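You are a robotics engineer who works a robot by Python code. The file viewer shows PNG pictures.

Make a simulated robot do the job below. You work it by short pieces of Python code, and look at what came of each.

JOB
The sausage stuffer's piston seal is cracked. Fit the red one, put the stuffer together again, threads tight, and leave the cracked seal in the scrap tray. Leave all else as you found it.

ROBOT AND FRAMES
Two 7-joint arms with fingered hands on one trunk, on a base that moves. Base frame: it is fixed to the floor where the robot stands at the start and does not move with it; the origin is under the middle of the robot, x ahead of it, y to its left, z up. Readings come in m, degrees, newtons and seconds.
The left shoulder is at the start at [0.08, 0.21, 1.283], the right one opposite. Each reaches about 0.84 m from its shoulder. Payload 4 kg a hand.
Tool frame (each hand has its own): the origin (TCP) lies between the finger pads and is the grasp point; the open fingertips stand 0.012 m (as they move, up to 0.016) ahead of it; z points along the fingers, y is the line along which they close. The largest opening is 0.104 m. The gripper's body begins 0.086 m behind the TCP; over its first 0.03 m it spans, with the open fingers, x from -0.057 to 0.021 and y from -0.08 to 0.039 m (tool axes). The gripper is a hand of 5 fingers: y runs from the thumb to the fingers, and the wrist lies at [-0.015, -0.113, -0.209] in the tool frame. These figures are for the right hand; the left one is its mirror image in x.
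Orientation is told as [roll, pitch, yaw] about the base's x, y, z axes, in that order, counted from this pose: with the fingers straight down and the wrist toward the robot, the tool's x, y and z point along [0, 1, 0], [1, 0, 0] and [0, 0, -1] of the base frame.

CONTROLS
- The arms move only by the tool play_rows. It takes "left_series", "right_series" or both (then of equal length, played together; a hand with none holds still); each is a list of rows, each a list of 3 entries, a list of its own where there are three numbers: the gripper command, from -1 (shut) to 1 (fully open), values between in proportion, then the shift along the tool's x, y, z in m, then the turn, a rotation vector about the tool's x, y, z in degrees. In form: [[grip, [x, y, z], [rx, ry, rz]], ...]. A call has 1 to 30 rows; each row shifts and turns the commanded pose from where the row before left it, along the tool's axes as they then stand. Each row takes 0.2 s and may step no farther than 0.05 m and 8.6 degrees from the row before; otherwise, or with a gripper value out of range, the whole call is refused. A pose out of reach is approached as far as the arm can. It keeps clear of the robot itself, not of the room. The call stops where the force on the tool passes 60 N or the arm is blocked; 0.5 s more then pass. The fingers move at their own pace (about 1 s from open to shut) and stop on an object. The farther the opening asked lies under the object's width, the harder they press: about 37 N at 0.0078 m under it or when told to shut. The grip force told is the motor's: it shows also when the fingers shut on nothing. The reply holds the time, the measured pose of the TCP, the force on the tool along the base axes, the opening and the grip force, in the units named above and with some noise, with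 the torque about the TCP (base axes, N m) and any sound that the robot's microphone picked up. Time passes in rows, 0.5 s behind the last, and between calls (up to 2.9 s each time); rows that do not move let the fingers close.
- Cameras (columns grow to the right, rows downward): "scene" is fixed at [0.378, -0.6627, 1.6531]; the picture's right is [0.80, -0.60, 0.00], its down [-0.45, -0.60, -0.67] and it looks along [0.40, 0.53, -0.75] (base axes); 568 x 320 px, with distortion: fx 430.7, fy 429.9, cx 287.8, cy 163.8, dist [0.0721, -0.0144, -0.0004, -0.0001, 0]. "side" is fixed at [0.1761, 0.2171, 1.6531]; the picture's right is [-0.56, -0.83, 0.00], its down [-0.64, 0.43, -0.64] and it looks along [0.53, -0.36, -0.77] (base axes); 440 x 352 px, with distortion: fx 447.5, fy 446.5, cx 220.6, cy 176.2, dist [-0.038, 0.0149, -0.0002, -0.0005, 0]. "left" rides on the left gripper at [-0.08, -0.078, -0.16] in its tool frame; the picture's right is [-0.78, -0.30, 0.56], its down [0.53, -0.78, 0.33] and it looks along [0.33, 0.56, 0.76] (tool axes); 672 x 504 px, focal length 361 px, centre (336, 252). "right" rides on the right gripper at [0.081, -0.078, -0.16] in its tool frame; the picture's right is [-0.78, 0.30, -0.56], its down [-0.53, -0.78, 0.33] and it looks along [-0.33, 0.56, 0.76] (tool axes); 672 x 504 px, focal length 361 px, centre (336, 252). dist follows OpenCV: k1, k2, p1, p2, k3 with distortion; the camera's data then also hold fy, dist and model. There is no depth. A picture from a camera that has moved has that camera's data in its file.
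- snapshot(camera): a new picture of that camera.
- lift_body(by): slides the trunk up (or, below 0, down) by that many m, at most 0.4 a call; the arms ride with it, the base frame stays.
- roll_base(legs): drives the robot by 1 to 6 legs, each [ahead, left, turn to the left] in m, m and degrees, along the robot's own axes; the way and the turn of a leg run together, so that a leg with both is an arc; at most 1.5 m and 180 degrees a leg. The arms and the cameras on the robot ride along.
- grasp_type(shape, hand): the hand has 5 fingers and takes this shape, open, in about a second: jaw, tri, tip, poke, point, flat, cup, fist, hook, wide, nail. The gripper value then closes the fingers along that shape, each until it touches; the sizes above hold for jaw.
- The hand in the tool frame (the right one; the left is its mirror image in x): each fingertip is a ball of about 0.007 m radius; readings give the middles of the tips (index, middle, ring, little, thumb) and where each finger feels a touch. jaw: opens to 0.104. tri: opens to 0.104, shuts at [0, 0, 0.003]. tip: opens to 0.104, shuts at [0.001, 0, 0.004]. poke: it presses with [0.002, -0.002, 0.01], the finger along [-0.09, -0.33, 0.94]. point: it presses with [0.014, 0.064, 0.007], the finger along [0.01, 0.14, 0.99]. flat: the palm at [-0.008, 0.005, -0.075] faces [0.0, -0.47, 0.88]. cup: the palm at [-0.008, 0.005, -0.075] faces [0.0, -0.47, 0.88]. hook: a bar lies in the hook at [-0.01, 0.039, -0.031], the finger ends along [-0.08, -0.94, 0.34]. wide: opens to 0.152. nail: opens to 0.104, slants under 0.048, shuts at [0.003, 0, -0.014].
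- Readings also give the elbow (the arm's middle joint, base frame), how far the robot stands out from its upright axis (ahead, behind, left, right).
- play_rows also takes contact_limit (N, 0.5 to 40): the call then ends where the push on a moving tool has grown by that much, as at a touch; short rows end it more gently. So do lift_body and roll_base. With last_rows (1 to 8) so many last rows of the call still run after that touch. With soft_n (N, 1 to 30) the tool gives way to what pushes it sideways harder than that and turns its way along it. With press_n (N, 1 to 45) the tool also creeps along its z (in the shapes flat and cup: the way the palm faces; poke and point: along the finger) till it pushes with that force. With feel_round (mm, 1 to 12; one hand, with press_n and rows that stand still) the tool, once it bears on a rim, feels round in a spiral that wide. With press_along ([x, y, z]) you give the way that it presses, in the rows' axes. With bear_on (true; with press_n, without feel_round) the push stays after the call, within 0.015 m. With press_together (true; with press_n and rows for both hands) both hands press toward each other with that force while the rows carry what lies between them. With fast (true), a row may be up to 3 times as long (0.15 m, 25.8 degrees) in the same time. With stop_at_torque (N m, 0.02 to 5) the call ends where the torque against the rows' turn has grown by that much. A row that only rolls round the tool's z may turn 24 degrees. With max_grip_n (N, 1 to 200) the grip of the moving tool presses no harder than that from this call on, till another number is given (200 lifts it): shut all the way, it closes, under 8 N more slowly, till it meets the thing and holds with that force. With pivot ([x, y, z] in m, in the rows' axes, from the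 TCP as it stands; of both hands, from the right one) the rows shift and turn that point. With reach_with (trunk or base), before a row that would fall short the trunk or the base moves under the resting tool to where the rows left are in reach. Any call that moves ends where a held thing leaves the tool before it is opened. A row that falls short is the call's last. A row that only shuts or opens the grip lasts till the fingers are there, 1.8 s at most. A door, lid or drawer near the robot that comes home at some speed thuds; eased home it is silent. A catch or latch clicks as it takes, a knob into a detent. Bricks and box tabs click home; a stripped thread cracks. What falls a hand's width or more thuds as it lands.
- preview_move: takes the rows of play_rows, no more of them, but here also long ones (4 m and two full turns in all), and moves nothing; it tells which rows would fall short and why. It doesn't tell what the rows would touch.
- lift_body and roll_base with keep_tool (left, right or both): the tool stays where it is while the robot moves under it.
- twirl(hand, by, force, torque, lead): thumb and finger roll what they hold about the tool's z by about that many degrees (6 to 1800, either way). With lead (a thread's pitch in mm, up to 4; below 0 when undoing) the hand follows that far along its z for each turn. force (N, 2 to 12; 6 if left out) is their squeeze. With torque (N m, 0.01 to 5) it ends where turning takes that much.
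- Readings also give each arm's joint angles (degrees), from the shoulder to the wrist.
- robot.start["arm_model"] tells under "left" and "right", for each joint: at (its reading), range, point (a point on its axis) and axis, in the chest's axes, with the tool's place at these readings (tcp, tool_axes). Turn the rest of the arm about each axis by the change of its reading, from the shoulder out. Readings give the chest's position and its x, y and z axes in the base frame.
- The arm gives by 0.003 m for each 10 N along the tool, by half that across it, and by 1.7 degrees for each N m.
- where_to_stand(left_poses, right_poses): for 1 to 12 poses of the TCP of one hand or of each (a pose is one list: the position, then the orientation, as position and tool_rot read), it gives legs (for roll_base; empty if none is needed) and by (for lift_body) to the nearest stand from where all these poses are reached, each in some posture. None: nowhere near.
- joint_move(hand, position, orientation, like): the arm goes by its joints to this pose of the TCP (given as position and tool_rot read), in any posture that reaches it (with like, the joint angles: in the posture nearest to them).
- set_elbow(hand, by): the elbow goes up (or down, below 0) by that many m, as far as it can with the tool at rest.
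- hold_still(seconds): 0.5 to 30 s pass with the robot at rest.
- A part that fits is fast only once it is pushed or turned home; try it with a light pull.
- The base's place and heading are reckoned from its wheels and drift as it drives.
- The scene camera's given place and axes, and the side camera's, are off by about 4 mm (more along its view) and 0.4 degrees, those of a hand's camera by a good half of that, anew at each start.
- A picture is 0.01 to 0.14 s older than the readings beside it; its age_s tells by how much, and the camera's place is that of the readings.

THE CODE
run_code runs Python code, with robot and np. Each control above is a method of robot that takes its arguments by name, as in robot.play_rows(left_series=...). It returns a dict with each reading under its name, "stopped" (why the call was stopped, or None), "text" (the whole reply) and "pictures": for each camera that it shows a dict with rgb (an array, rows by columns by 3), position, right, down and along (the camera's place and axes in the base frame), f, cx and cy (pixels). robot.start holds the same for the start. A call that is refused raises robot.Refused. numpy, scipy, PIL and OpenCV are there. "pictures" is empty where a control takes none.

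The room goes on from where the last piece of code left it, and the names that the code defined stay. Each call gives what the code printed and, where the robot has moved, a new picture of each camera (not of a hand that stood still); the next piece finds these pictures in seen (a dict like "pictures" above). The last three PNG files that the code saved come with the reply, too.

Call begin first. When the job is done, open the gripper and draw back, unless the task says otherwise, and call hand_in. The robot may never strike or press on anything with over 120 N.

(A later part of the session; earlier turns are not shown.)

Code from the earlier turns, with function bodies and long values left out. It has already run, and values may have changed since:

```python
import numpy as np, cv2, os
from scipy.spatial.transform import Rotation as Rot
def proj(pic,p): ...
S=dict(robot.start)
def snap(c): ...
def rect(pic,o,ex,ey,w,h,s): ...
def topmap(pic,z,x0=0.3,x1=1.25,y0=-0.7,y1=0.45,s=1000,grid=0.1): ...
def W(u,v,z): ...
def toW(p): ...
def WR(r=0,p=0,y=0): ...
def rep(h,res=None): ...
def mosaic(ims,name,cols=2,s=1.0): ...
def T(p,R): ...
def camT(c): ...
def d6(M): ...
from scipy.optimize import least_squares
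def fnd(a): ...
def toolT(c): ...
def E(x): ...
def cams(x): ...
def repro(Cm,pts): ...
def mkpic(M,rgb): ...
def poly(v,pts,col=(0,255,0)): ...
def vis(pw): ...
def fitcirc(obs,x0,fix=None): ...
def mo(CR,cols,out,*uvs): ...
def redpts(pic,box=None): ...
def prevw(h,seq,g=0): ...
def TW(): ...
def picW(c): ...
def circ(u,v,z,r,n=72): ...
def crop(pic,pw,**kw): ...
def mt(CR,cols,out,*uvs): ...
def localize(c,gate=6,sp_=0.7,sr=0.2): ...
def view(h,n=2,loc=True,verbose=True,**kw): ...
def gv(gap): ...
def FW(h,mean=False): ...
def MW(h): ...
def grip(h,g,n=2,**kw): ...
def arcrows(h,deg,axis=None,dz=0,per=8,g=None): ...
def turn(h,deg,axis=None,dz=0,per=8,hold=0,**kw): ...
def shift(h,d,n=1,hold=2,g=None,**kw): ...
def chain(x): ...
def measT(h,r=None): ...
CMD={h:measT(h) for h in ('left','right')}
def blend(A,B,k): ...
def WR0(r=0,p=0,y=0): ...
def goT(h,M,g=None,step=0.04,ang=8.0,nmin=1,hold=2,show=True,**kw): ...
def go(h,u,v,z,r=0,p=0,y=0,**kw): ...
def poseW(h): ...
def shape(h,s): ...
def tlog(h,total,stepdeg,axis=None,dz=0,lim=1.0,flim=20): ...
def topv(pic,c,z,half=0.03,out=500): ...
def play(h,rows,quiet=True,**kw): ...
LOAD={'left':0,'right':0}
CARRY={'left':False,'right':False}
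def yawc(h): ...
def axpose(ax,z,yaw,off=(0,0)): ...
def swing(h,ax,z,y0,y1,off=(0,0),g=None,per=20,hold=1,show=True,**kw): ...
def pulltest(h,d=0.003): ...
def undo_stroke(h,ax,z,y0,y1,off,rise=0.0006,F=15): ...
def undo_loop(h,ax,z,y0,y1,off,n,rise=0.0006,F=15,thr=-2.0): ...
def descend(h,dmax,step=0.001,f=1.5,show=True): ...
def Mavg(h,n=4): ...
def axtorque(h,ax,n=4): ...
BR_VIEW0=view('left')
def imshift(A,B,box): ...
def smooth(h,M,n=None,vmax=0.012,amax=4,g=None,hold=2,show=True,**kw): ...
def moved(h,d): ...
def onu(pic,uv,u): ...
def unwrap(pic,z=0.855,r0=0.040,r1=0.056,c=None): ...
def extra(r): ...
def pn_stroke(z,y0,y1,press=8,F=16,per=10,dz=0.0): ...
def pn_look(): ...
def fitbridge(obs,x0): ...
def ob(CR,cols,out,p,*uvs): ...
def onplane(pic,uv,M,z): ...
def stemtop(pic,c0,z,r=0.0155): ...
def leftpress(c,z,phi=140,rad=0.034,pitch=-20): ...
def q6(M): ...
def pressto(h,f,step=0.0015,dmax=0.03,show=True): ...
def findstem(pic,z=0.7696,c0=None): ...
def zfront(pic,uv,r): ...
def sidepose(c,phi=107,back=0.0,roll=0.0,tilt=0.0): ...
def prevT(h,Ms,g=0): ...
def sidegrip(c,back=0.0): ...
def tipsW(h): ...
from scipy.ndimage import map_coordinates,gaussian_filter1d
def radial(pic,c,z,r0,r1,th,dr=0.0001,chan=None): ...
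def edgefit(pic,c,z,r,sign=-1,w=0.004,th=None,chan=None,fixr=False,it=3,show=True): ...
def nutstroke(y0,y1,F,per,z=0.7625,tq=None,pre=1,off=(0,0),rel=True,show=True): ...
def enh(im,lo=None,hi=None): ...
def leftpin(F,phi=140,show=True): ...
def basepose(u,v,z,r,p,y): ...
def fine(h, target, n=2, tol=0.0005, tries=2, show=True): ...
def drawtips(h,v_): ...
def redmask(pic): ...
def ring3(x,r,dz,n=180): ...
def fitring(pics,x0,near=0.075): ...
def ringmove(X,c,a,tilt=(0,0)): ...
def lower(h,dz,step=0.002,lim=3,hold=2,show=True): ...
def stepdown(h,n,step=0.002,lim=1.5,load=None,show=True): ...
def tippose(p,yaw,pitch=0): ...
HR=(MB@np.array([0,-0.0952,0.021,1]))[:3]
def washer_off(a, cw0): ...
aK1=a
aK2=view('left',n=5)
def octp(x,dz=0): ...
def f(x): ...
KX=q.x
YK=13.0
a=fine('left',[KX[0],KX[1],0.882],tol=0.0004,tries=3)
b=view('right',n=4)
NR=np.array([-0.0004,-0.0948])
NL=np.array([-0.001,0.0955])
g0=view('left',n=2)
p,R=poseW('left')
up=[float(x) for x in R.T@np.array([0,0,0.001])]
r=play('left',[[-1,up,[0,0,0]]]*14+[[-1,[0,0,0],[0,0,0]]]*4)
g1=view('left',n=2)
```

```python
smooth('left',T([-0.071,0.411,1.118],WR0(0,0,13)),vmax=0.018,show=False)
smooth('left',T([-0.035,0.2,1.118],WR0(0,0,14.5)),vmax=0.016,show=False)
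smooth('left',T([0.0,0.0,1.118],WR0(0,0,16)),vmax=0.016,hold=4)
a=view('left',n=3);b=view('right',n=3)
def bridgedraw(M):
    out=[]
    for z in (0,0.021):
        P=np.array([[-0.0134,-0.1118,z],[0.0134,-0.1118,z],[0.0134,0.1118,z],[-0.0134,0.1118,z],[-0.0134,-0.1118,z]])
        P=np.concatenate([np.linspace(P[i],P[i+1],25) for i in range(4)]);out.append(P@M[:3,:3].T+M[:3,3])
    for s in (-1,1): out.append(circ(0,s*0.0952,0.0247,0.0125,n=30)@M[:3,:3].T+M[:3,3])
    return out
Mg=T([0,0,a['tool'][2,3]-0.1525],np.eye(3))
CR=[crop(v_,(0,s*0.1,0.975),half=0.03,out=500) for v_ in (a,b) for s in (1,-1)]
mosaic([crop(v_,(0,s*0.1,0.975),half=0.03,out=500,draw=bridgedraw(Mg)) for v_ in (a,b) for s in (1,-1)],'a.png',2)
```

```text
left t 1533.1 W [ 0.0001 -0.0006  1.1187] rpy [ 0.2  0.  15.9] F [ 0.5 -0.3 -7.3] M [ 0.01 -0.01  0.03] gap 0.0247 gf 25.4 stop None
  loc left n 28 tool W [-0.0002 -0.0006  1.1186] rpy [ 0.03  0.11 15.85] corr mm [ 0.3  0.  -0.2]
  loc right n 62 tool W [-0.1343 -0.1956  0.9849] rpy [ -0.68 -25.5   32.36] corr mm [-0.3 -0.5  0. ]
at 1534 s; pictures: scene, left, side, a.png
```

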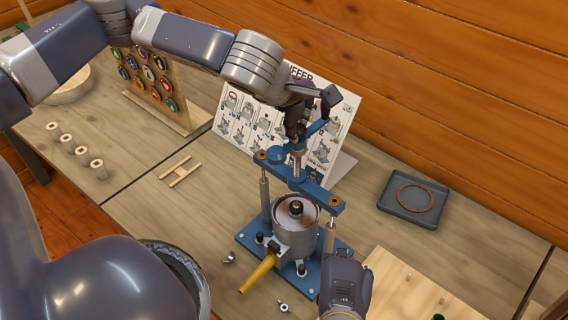

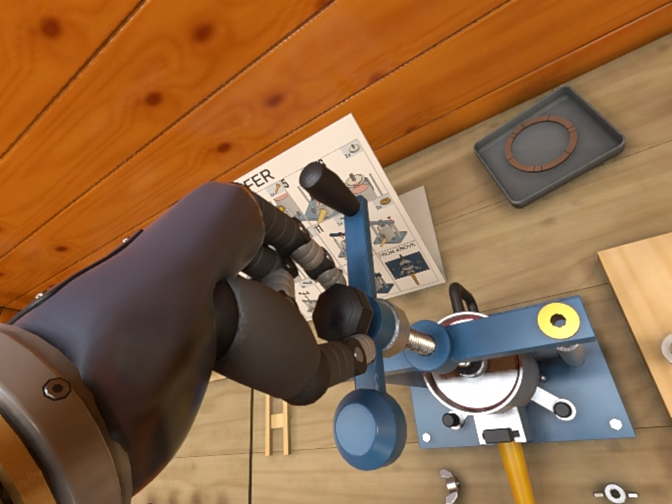

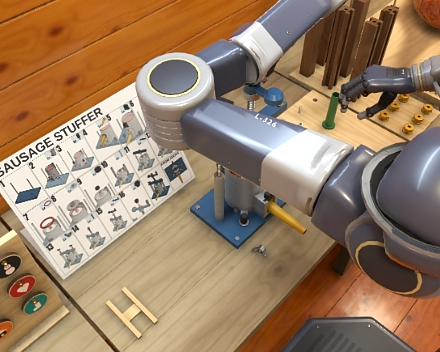

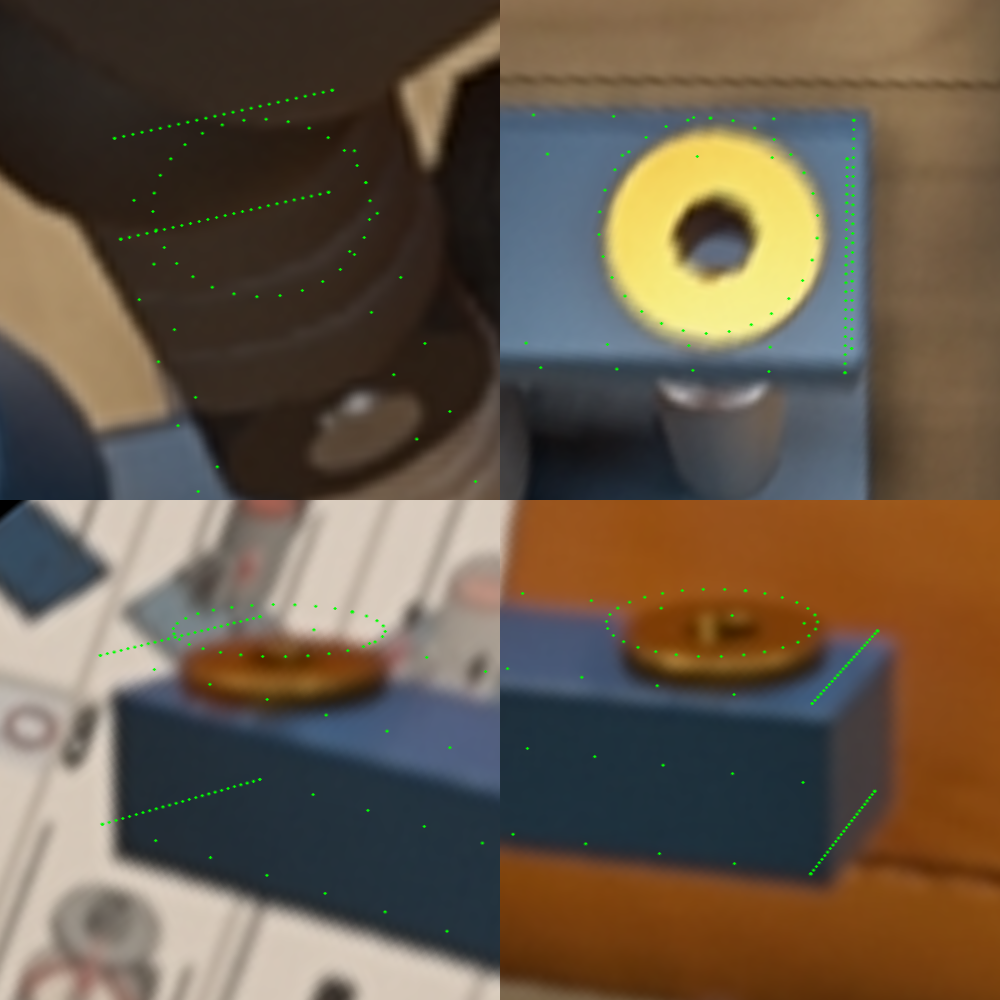

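```python
DIM=np.array([0.0134,0.1118,0.021])
def seg(p,q,n): return [(np.array(p)+(np.array(q)-np.array(p))*t,np.array(q,float)-np.array(p)) for t in np.linspace(0.08,0.92,n)]
EA=seg((1,-1,1),(1,-0.25,1),14)+seg((-1,-1,1),(1,-1,1),8)+seg((-1,-1,1),(-1,-0.25,1),14)
EB=seg((-1,-1,0),(-1,-0.25,0),12)+seg((-1,0.25,0),(-1,1,0),12)+seg((-1,-1,1),(-1,-0.25,1),12)+seg((-1,0.25,1),(-1,1,1),12)+seg((-1,1,0),(-1,1,1),6)+seg((-1,-1,0),(-1,-1,1),6)+seg((1,-1,0),(1,-1,1),6)+seg((-1,-1,0),(1,-1,0),5)+seg((1,-0.7,1),(1,-0.25,1),8)+seg((1,0.25,1),(1,0.7,1),8)
def X2M(x): return T(x[:3]/1000,Rot.from_euler('xyz',x[3:6],degrees=True).as_matrix())
def edgepose(obs,x0,ws=(5,3,2,1.5),knob=None,show=True):
    x=np.array(x0,float)
    for w in ws:
        C=[]
        for pic,Ed in obs:
            M=X2M(x);P=np.array([e[0] for e in Ed])*DIM;D=np.array([e[1] for e in Ed])*DIM;D/=np.linalg.norm(D,axis=1)[:,None]
            uv=proj(pic,P@M[:3,:3].T+M[:3,3]);t=proj(pic,(P+0.001*D)@M[:3,:3].T+M[:3,3])-uv;t/=np.linalg.norm(t,axis=1)[:,None];nn=np.stack([-t[:,1],t[:,0]],1)
            s=np.arange(-w-2,w+2.01,0.1);g=np.sqrt(pic['rgb'].astype(float));I=0
            for o in (-1,0,1):
                Q=uv[:,None]+s[None,:,None]*nn[:,None]+o*t[:,None]
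                I=I+np.stack([map_coordinates(g[...,c_],[Q[...,1],Q[...,0]],order=1) for c_ in range(3)],-1)
            Gd=np.linalg.norm(gaussian_filter1d(I,6,axis=1,order=1),axis=2)[:,20:-20];j=Gd.argmax(1);ok=(j>0)&(j<Gd.shape[1]-1)
            C.append((pic,P[ok],(uv+s[20:-20][j][:,None]*nn)[ok],nn[ok]))
        def f(x):
            M=X2M(x);o=[((proj(pic,P@M[:3,:3].T+M[:3,3])-U)*nn).sum(1) for pic,P,U,nn in C]
            if knob is not None: o.append(((M@np.array([0,0,0.1525,1]))[:2]-knob[:2])*1000*0.5)
            return np.concatenate(o)
        q=least_squares(f,x,loss='cauchy',f_scale=0.5);x=q.x
    M=X2M(x);hl=(M@np.array([0,0.0952,0,1]))[:3];hr=(M@np.array([0,-0.0952,0,1]))[:3]
    if show: print('bridge',x.round(2),'inl',(np.abs(q.fun)<0.7).sum(),len(q.fun),'| hole-rod L',((hl[:2]-NL)*1000).round(1),'R',((hr[:2]-NR)*1000).round(1),'z',hl[2].round(4),hr[2].round(4))
    return x
XB=edgepose([(a,EA),(b,EB)],[0,-2,963.5,-1,0,0],knob=a['tool'][:3,3])
XB2=edgepose([(a,EA),(b,EB)],XB)
mosaic([crop(v_,(0,s*0.1,0.975),half=0.03,out=450,draw=bridgedraw(X2M(XB))) for v_,s in ((a,-1),(b,1),(b,-1))],'a.png',3)
```

```text
bridge [  1.6   -1.66 962.87  -0.42  -1.39   0.35] inl 100 112 | hole-rod L [ 2. -2.] R [ 2.6 -2.1] z 0.9622 0.9636
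bridge [  1.74  -1.66 962.93  -0.44  -1.9    0.37] inl 101 111 | hole-rod L [ 2.2 -2. ] R [ 2.7 -2.1] z 0.9622 0.9637
at 1534 s; pictures: a.png
```

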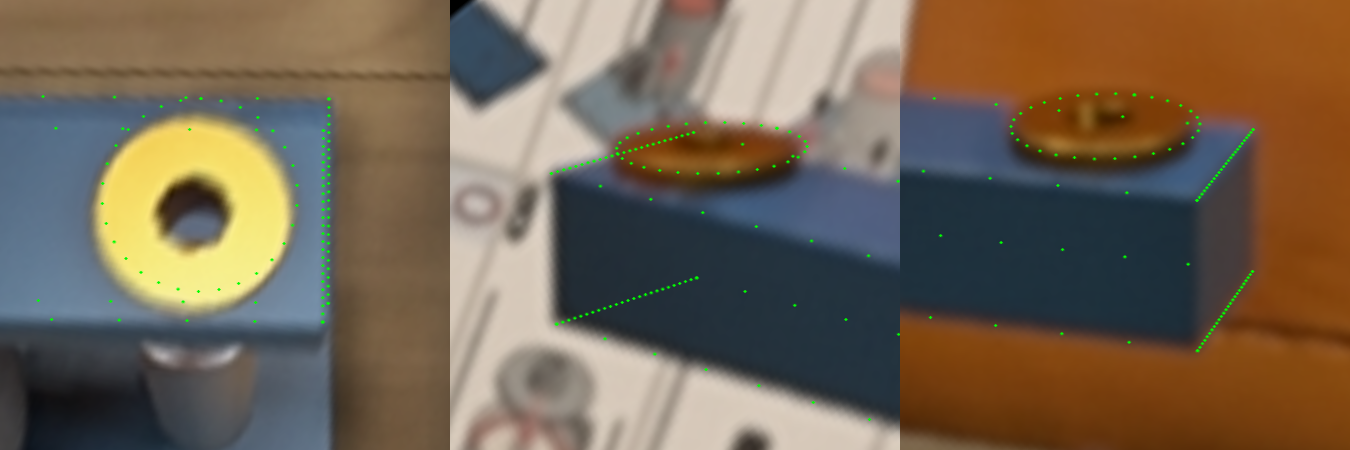

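```python
aB,bB=a,b
mosaic([enh(topv(aB,(0,-0.097),0.984,half=0.025,out=600),0,200),enh(topv(aK1,HR[:2],0.751,half=0.025,out=600),0,200),enh(topv(aK2,HR[:2],0.751,half=0.025,out=600),0,200),enh(topv(BR_VIEW0,NR,0.921,half=0.025,out=600),0,200)],'a.png',2)
print(aB['position'],aK1['position'],aK2['position'],BR_VIEW0['position'])
```

```text
[-0.0556 -0.1009  1.2797] [-0.1411  0.3194  1.0867] [-0.2409  0.4585  1.0542] [-0.0564 -0.0991  1.2131]
at 1534 s; pictures: a.png
```

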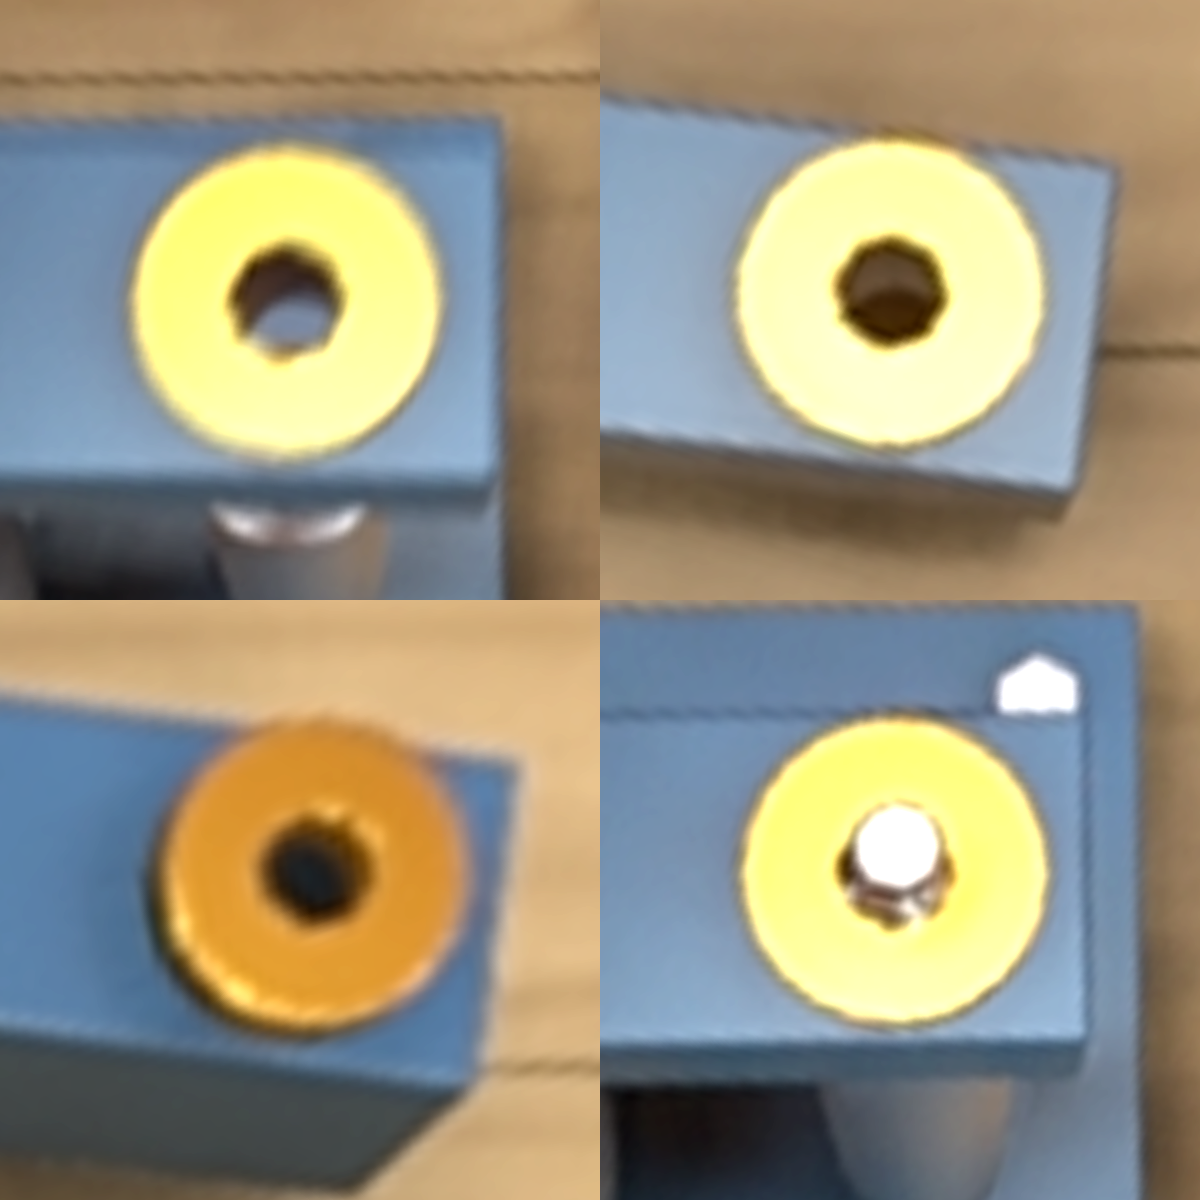

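```python
EA=seg((-1,-1,1),(-1,-0.25,1),16)+seg((-1,-0.9,0),(-1,-0.25,0),10)
XB=edgepose([(aB,EA),(bB,EB)],[-0.7,-1.7,963.,-0.4,0,0],ws=(2.5,2,1.5),knob=aB['tool'][:3,3])
cwR,_=edgefit(aB,(0,-0.096),XB[2]/1000+0.0254,0.0126,sign=-1,w=0.003,chan=(1,0,-1),th=np.r_[0:360:8])
def bridgemove(XB,tool,z,dxy=(0,0)):
    # move so that the holes' midpoint and heading match the rods; keep the hand upright
    mid=(NL+NR)/2;yaw=np.degrees(np.arctan2(-(NL-NR)[0],(NL-NR)[1]))-XB[5]
    Rz=Rot.from_euler('z',yaw,degrees=True).as_matrix();M=CMD['left'].copy();c=XB[:3]/1000
    p=tool[:3,3];pn=Rz@(p-c)+np.r_[mid+dxy,z]
    M[:3,3]+=pn-p;M[:3,:3]=Rz@M[:3,:3];print('move mm',((pn-p)*1000).round(1),'yaw',round(yaw,2));return M
smooth('left',bridgemove(XB,aB['tool'],0.945),vmax=0.004,amax=1,hold=4)
a=view('left',n=3);b=view('right',n=3)
XB=edgepose([(a,EA),(b,EB)],[-0.7,0.3,945.,XB[3],XB[4],0.2],ws=(3,2,1.5),knob=a['tool'][:3,3])
cwR,_=edgefit(a,(0,-0.095),XB[2]/1000+0.0254,0.0126,sign=-1,w=0.003,chan=(1,0,-1),th=np.r_[0:360:8])
dr=bridgedraw(X2M(XB))+[circ(*NL,0.939,0.003,n=12),circ(*NR,0.939,0.003,n=12),circ(*NR,0.90,0.0095,n=24)]
mosaic([crop(v_,(0,s*0.097,0.945),half=0.032,out=600,draw=dr) for v_,s in ((a,-1),(b,1),(b,-1))],'a.png',3)
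```

```text
bridge [ -1.3   -2.96 963.91  -0.77   0.7   -0.43] inl 83 108 | hole-rod L [ 0.4 -3.3] R [-1.6 -3.3] z 0.9626 0.9652
  edgefit c [-0.0013 -0.0959] r 0.0126 inliers 45 / 45 rms 0.08
move mm [  0.6   3.3 -18.9] yaw 0.61
left t 1536.1 W [0.0007 0.0028 1.0984] rpy [ 0.3  0.2 16.4] F [-0.1  0.1 -9. ] M [-0.    0.03 -0.01] gap 0.0247 gf 24.9 stop None
  loc left n 32 tool W [0.0006 0.0024 1.0984] rpy [ 0.22  0.18 16.34] corr mm [ 0.  -0.1  0.3]
  loc right n 75 tool W [-0.1343 -0.1955  0.9847] rpy [ -0.7  -25.52  32.36] corr mm [-0.3 -0.2 -0.1]
bridge [  0.15  -0.49 944.07  -1.23   0.09  -1.1 ] inl 92 105 | hole-rod L [ 3.  -0.8] R [-1.3 -0.9] z 0.942 0.9461
  edgefit c [-0.001  -0.0937] r 0.0126 inliers 45 / 45 rms 0.07
at 1536 s; pictures: scene, left, side, a.png
```

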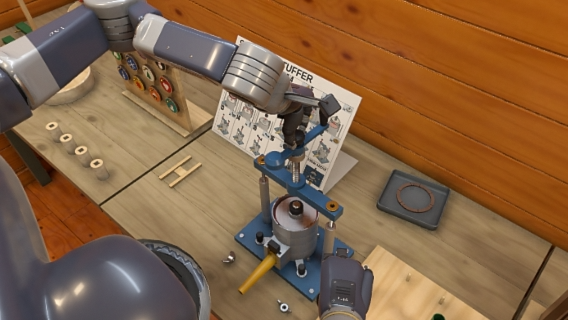

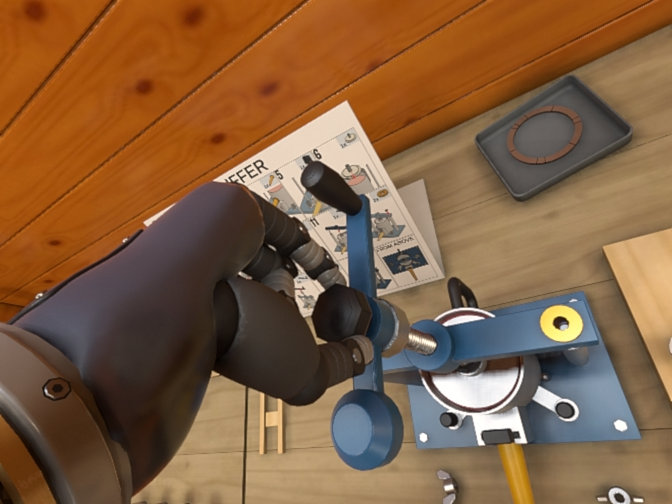

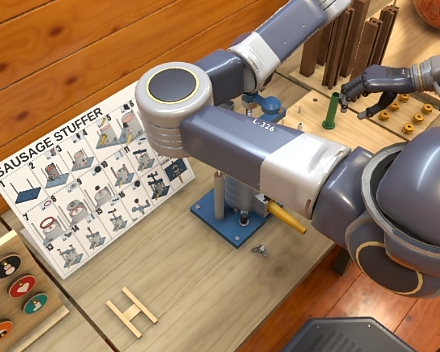

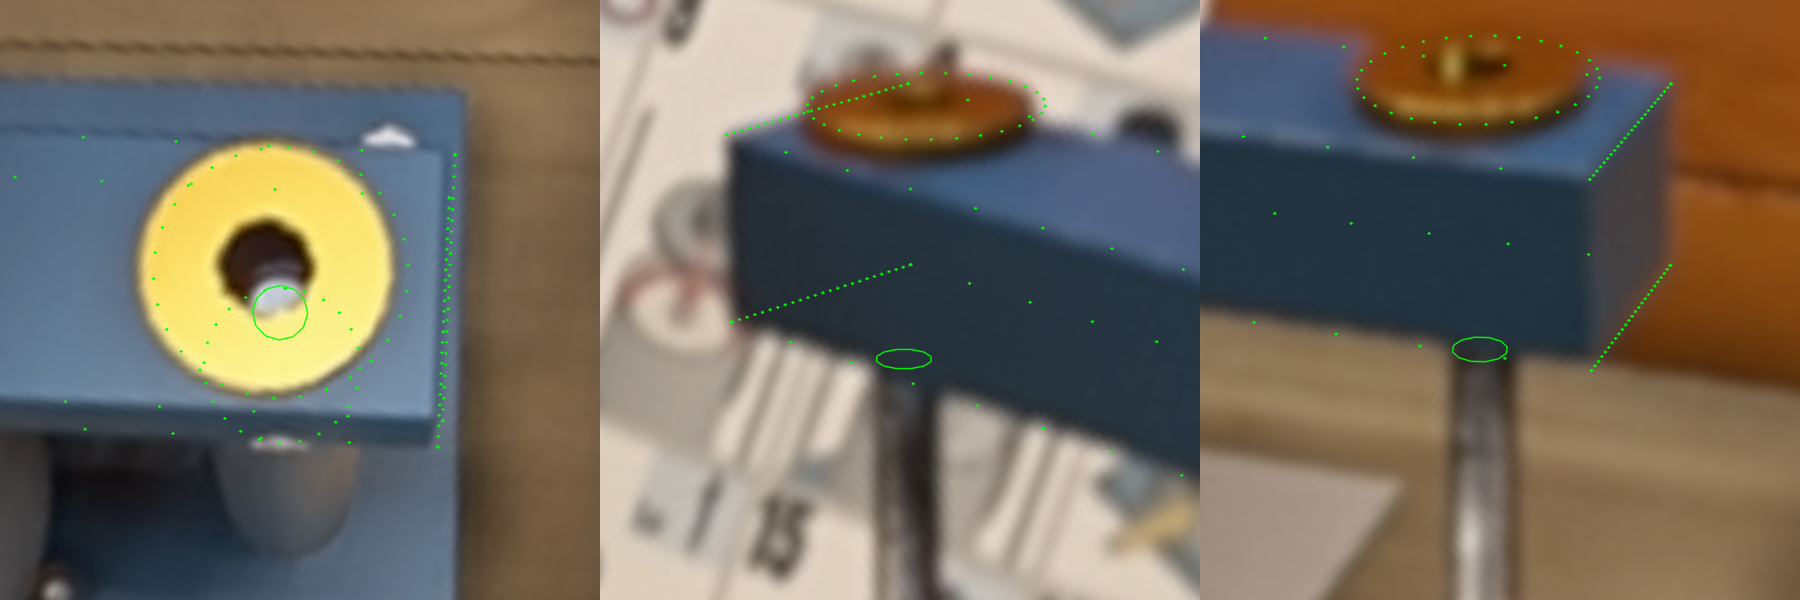

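```python
def bmeasure(x0,n=2):
    a=view('left',n=n,verbose=False);b=view('right',n=n,verbose=False)
    X=edgepose([(a,EA),(b,EB)],x0,ws=(3,2,1.5),knob=a['tool'][:3,3])
    cw_,_=edgefit(a,(0,-0.095),(X2M(X)@[0,-0.0952,0.0247,1])[2],0.0126,sign=-1,w=0.003,chan=(1,0,-1),th=np.r_[0:360:8],show=False);print('  right washer - rod',((cw_-NR)*1000).round(1),'F',FW('left',True).round(1))
    return X,a,b
def bshow(X,a,b):
    dr=bridgedraw(X2M(X))+[circ(*NL,0.939,0.003,n=12),circ(*NR,0.939,0.003,n=12)]
    mosaic([crop(v_,(0,s*0.097,X[2]/1000),half=0.032,out=600,draw=dr) for v_,s in ((a,-1),(b,1),(b,-1))],'a.png',3)
M=bridgemove(XB,a['tool'],0.9445,dxy=(0.0003,0))
smooth('left',M,vmax=0.002,amax=0.7,hold=3)
XB,a,b=bmeasure([-0.4,0.3,944.5,XB[3],XB[4],0.2]);bshow(XB,a,b)
```

```text
move mm [-0.6  0.9  0.4] yaw 1.28
left t 1537.5 W [-0.0013  0.0034  1.0992] rpy [ 0.2  0.2 17.8] F [ 0.1 -1.1 -8.8] M [ 0.02  0.02 -0.01] gap 0.0247 gf 25.1 stop None
bridge [ -1.3    1.59 945.38  -0.69   0.18   0.37] inl 94 105 | hole-rod L [-0.9  1.3] R [-0.3  1.2] z 0.9442 0.9465
  right washer - rod [0.2 2. ] F [-0.2  0.1 -9.4]
at 1538 s; pictures: scene, side, a.png
```

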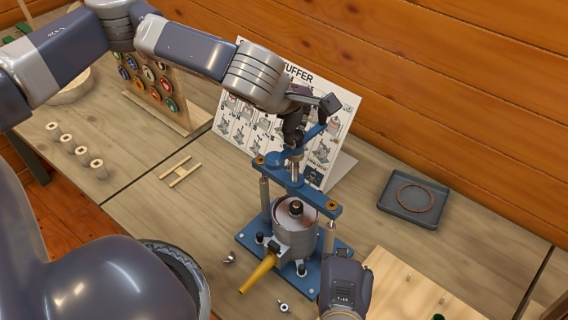

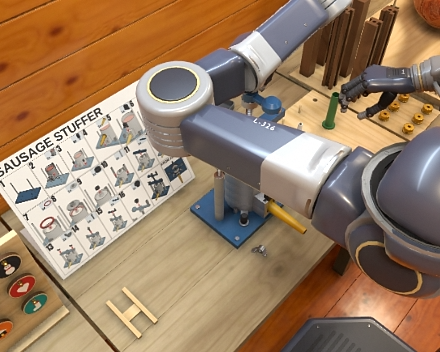

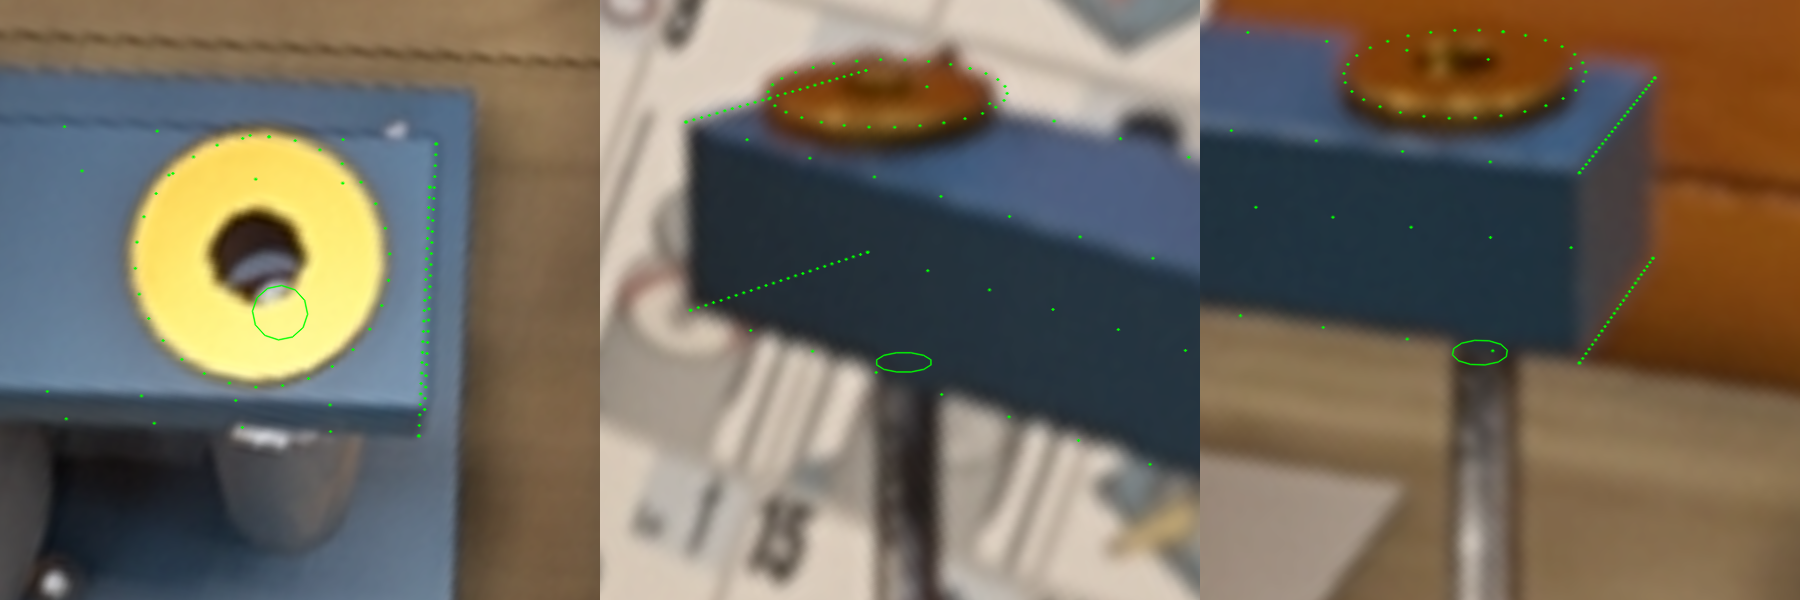

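```python
smooth('left',moved('left',[0.0007,-0.0014,-0.001]),n=4,hold=5)
for k in range(3):
    XB,a,b=bmeasure(XB+np.r_[(0.7,-1.4,-1,0,0,0) if k==0 else np.zeros(6)],n=1);print(S['time_s'])
bshow(XB,a,b)
```

```text
left t 1539.6 W [0.0001 0.0019 1.0983] rpy [ 0.2  0.2 17.8] F [ 0.1 -1.  -9.2] M [-0.   -0.05  0.  ] gap 0.0247 gf 24.9 stop None
bridge [  0.21   0.66 943.34  -0.73   0.11   0.31] inl 90 105 | hole-rod L [0.7 0.4] R [1.1 0.3] z 0.9421 0.9446
  right washer - rod [1.6 1.2] F [ 0.   0.2 -8.7]
1539.6
bridge [  0.06   0.55 943.53  -0.75   0.16   0.29] inl 92 105 | hole-rod L [0.6 0.2] R [1.  0.2] z 0.9423 0.9448
  right washer - rod [1.4 1.3] F [ 0.   0.2 -8.7]
1539.6
bridge [  0.2    0.67 943.46  -0.73   0.14   0.31] inl 92 105 | hole-rod L [0.7 0.4] R [1.1 0.3] z 0.9423 0.9447
  right washer - rod [1.6 1.2] F [ 0.   0.2 -8.7]
1539.6
at 1540 s; pictures: scene, side, a.png
```

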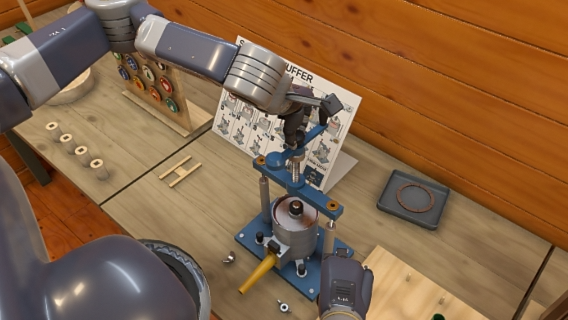

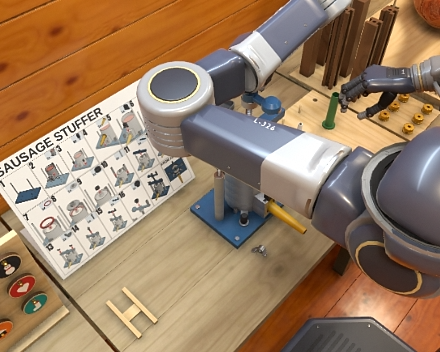

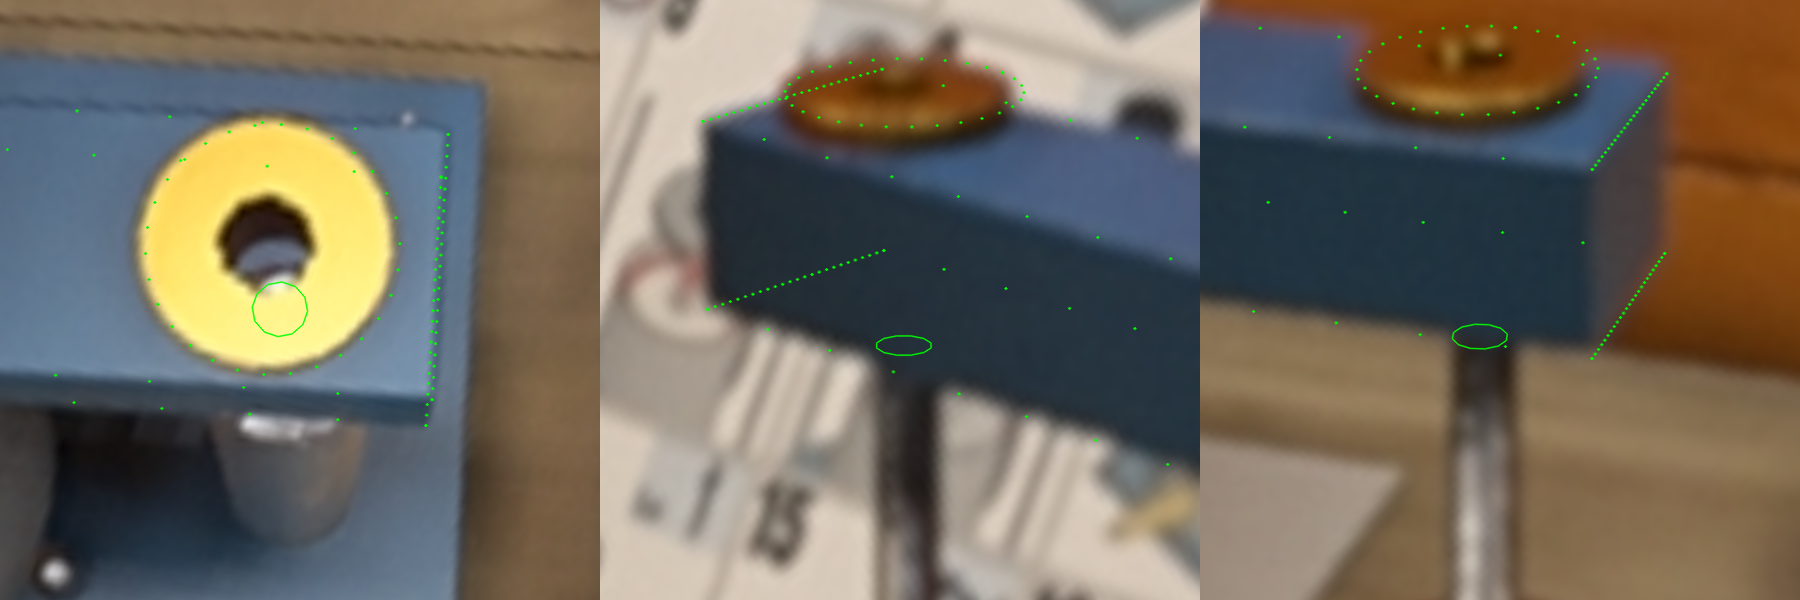

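```python
CARRY['left']=False
shift('left',[-0.0003,-0.0005,0],hold=1)
hit=stepdown('left',9,step=0.0015,lim=1.3)
XB,a,b=bmeasure(XB+np.r_[0,0,(measT('left')[2,3]-1.0983)*1000,0,0,0]);bshow(XB,a,b)
```

```text
left t 1540.1 W [-0.0005  0.0015  1.0987] rpy [ 0.2  0.2 17.8] F [-0.1 -0.1 -9. ] M [ 0.03 -0.01  0.01] gap 0.0247 gf 24.7 stop None
cmd 1.0969 meas [-0.0003  0.0025  1.0959] [-0.2  0.2 -8.7] [ 0.01  0.01 -0.04]  
cmd 1.0954 meas [-0.0002  0.0017  1.0945] [-0.3 -0.1 -8.6] [0.02 0.01 0.  ]  
cmd 1.0939 meas [0.0006 0.002  1.0942] [ 0.  -0.1 -8.9] [-0.01  0.   -0.01]  
cmd 1.0924 meas [0.0007 0.002  1.0933] [-0.2  0.  -8.6] [ 0.04  0.02 -0.01]  
cmd 1.0909 meas [0.0002 0.0031 1.0916] [ 0.3  1.2 -5.9] [-0.01  0.    0.02]  
bridge [  0.63  -1.36 937.29  -1.51  -0.2    1.16] inl 93 105 | hole-rod L [-0.3 -1.7] R [ 2.9 -1.7] z 0.9348 0.9398
  right washer - rod [ 3.2 -0. ] F [ 0.3  1.2 -5.9]
at 1545 s; pictures: scene, left, side, a.png
```

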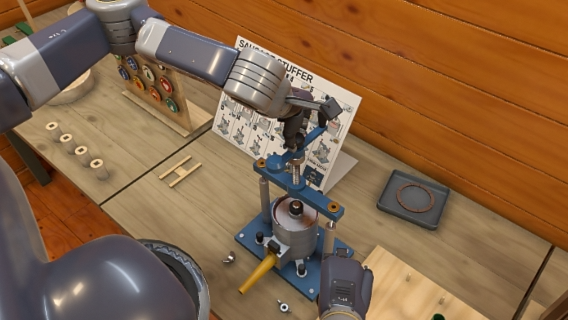

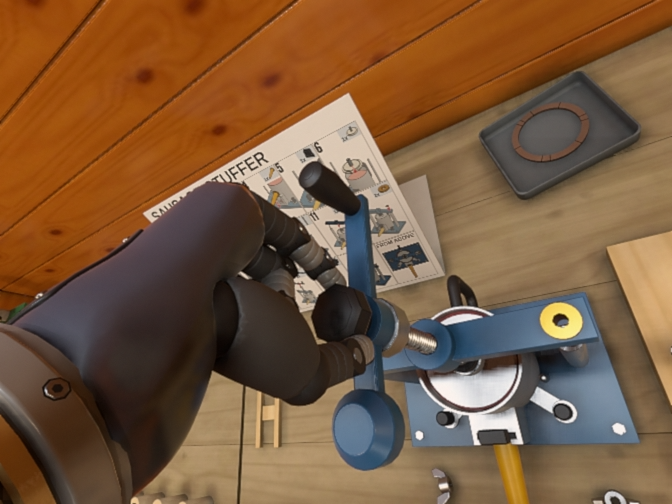

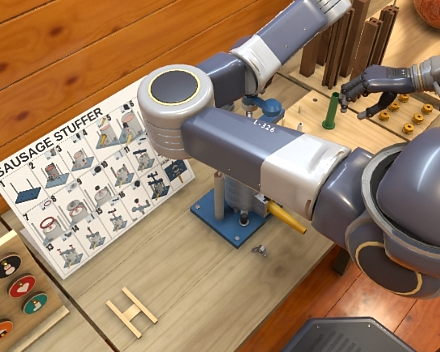

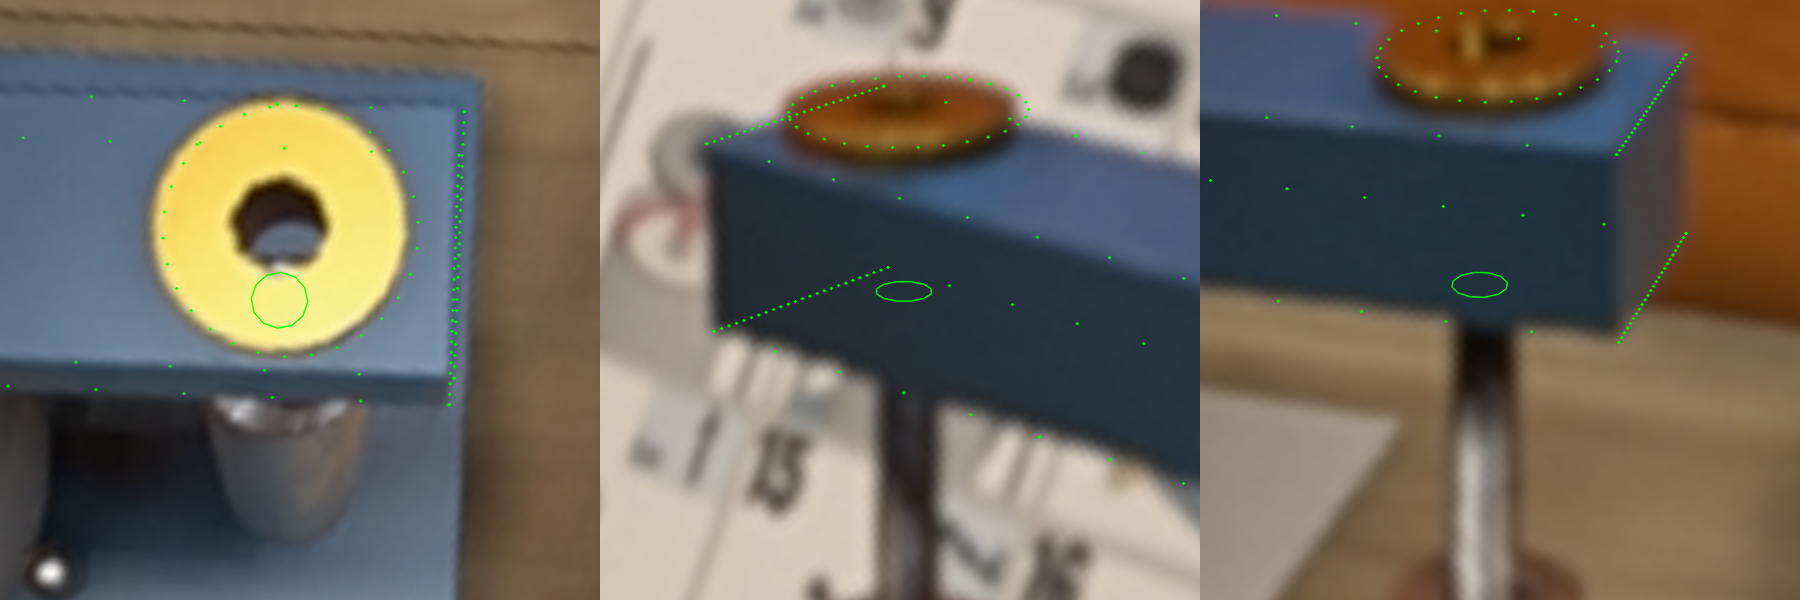

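```python
shift('left',[0,0,0.002],hold=1)
play('left',arcrows('left',-0.8,NL,per=0.4)+[[-1,[0,0,0],[0,0,0]]]*3)
XB,a,b=bmeasure(XB+np.r_[-1.3,1.5,1,0.6,0,-0.8]);bshow(XB,a,b)
```

```text
left t 1545.4 W [0.001  0.0009 1.0927] rpy [ 0.2  0.3 17.7] F [-0.7 -0.3 -8.6] M [-0.03  0.01  0.  ] gap 0.0247 gf 25.0 stop None
bridge [  0.72   0.4  937.28  -1.    -1.25  -0.19] inl 90 97 | hole-rod L [2.1 0.1] R [0.8 0. ] z 0.9356 0.9389
  right washer - rod [-1.9  0.8] F [ 0.2  0.4 -8.8]
at 1547 s; pictures: scene, side, a.png
```

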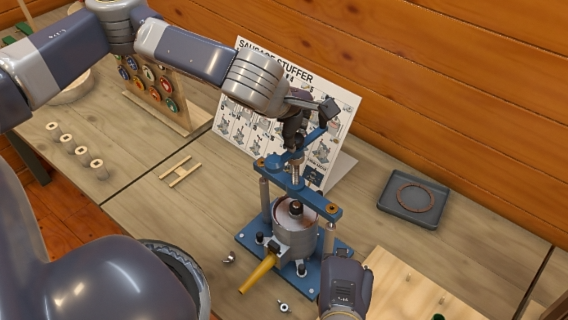

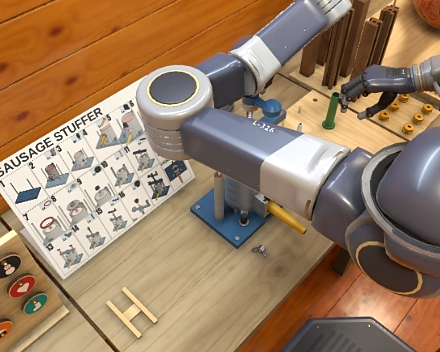

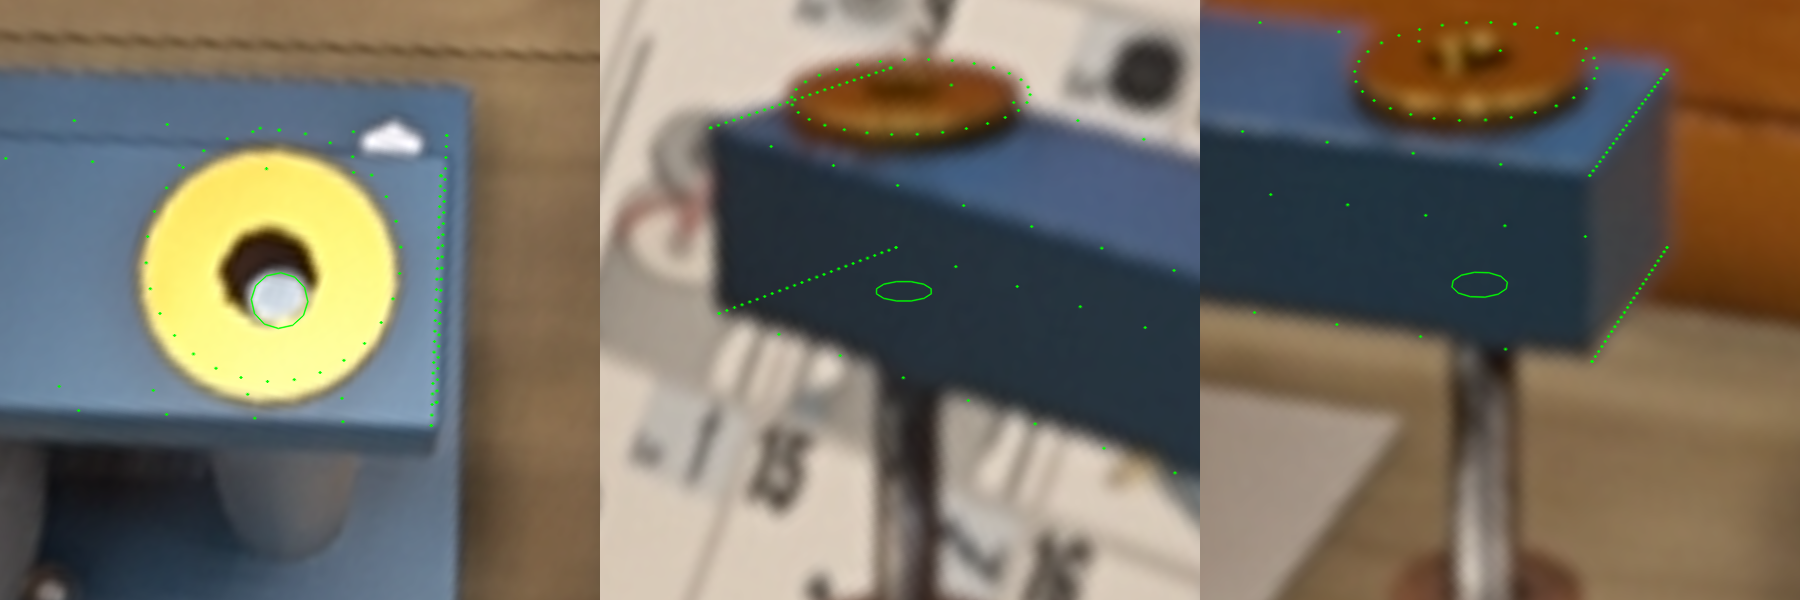

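```python
def rwash(z,n=1):
    a=view('left',n=n,verbose=False)
    cw_,_=edgefit(a,(0,-0.095),z,0.0126,sign=-1,w=0.004,chan=(1,0,-1),th=np.r_[0:360:8],show=False);return ((cw_-NR)*1000).round(1),a
for k in range(4):
    r=play('left',[[-1,[0,0,0],[0,0,0]]]*(1+k%2));print(S['time_s'],rwash(0.9636)[0],FW('left').round(1),measT('left',r)[:3,3].round(4))
```

```text
1547.1 [-2.   0.6] [-0.2 -1.  -9. ] [-0.0012  0.0024  1.0932]
1547.6 [-2.   0.8] [ 1.3  0.1 -8.6] [-0.0012  0.0025  1.0932]
1547.9 [-2.   0.7] [ 0.3 -0.2 -9.2] [-0.0012  0.0025  1.0932]
1548.4 [-2.   0.7] [-0.3  0.4 -9.4] [-0.0012  0.0025  1.0932]
at 1548 s; pictures: scene, side
```

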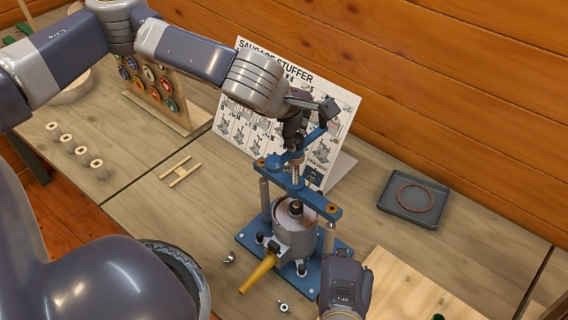

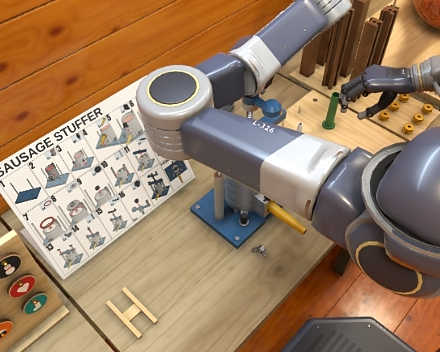

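```python
for k in range(3):
    e,a=rwash(0.9636,2);print(e)
    if abs(e[0]-0.3)<0.9: break
    play('left',arcrows('left',float(np.clip(-(e[0]-0.3)/3.3*0.55,-0.4,0.4)),NL,per=0.4)+[[-1,[0,0,0],[0,0,0]]]*2)
e,a=rwash(0.9636,2);print(e)
hit=stepdown('left',7,step=0.0015,lim=1.5)
dz=measT('left')[2,3]-1.0932
e,a=rwash(0.9636+dz,2);print(e);b=view('right',n=2,verbose=False)
mosaic([crop(v_,(0,s*0.097,0.94),half=0.035,out=600) for v_,s in ((a,-1),(b,1),(b,-1))],'a.png',3)
```

```text
[-2.   0.8]
[-0.3  0.6]
[-0.4  0.9]
cmd 1.0914 meas [-0.0007  0.0017  1.0906] [ 0.  -0.4 -8.8] [ 0.02 -0.   -0.03]  
cmd 1.0899 meas [-0.0001  0.0012  1.089 ] [ 0.3 -0.  -9.1] [ 0.02 -0.    0.  ]  
cmd 1.0884 meas [-0.0001  0.0021  1.088 ] [ 0.2  0.2 -9.3] [0.02 0.01 0.01]  
cmd 1.0869 meas [-0.0007  0.0018  1.0874] [-0.2 -0.2 -8.8] [-0.03 -0.01 -0.01]  
cmd 1.0854 meas [-0.0006  0.0022  1.0843] [ 0.4  0.1 -8.6] [ 0.04 -0.03  0.02]  
cmd 1.0839 meas [0.0006 0.002  1.0838] [-0.1  0.  -8.7] [-0.02 -0.03 -0.02]  
cmd 1.0824 meas [-0.001   0.0016  1.0819] [-0.  -0.1 -8.8] [ 0.03  0.03 -0.03]  
[ 0.9 -0.1]
at 1556 s; pictures: scene, left, side, a.png
```

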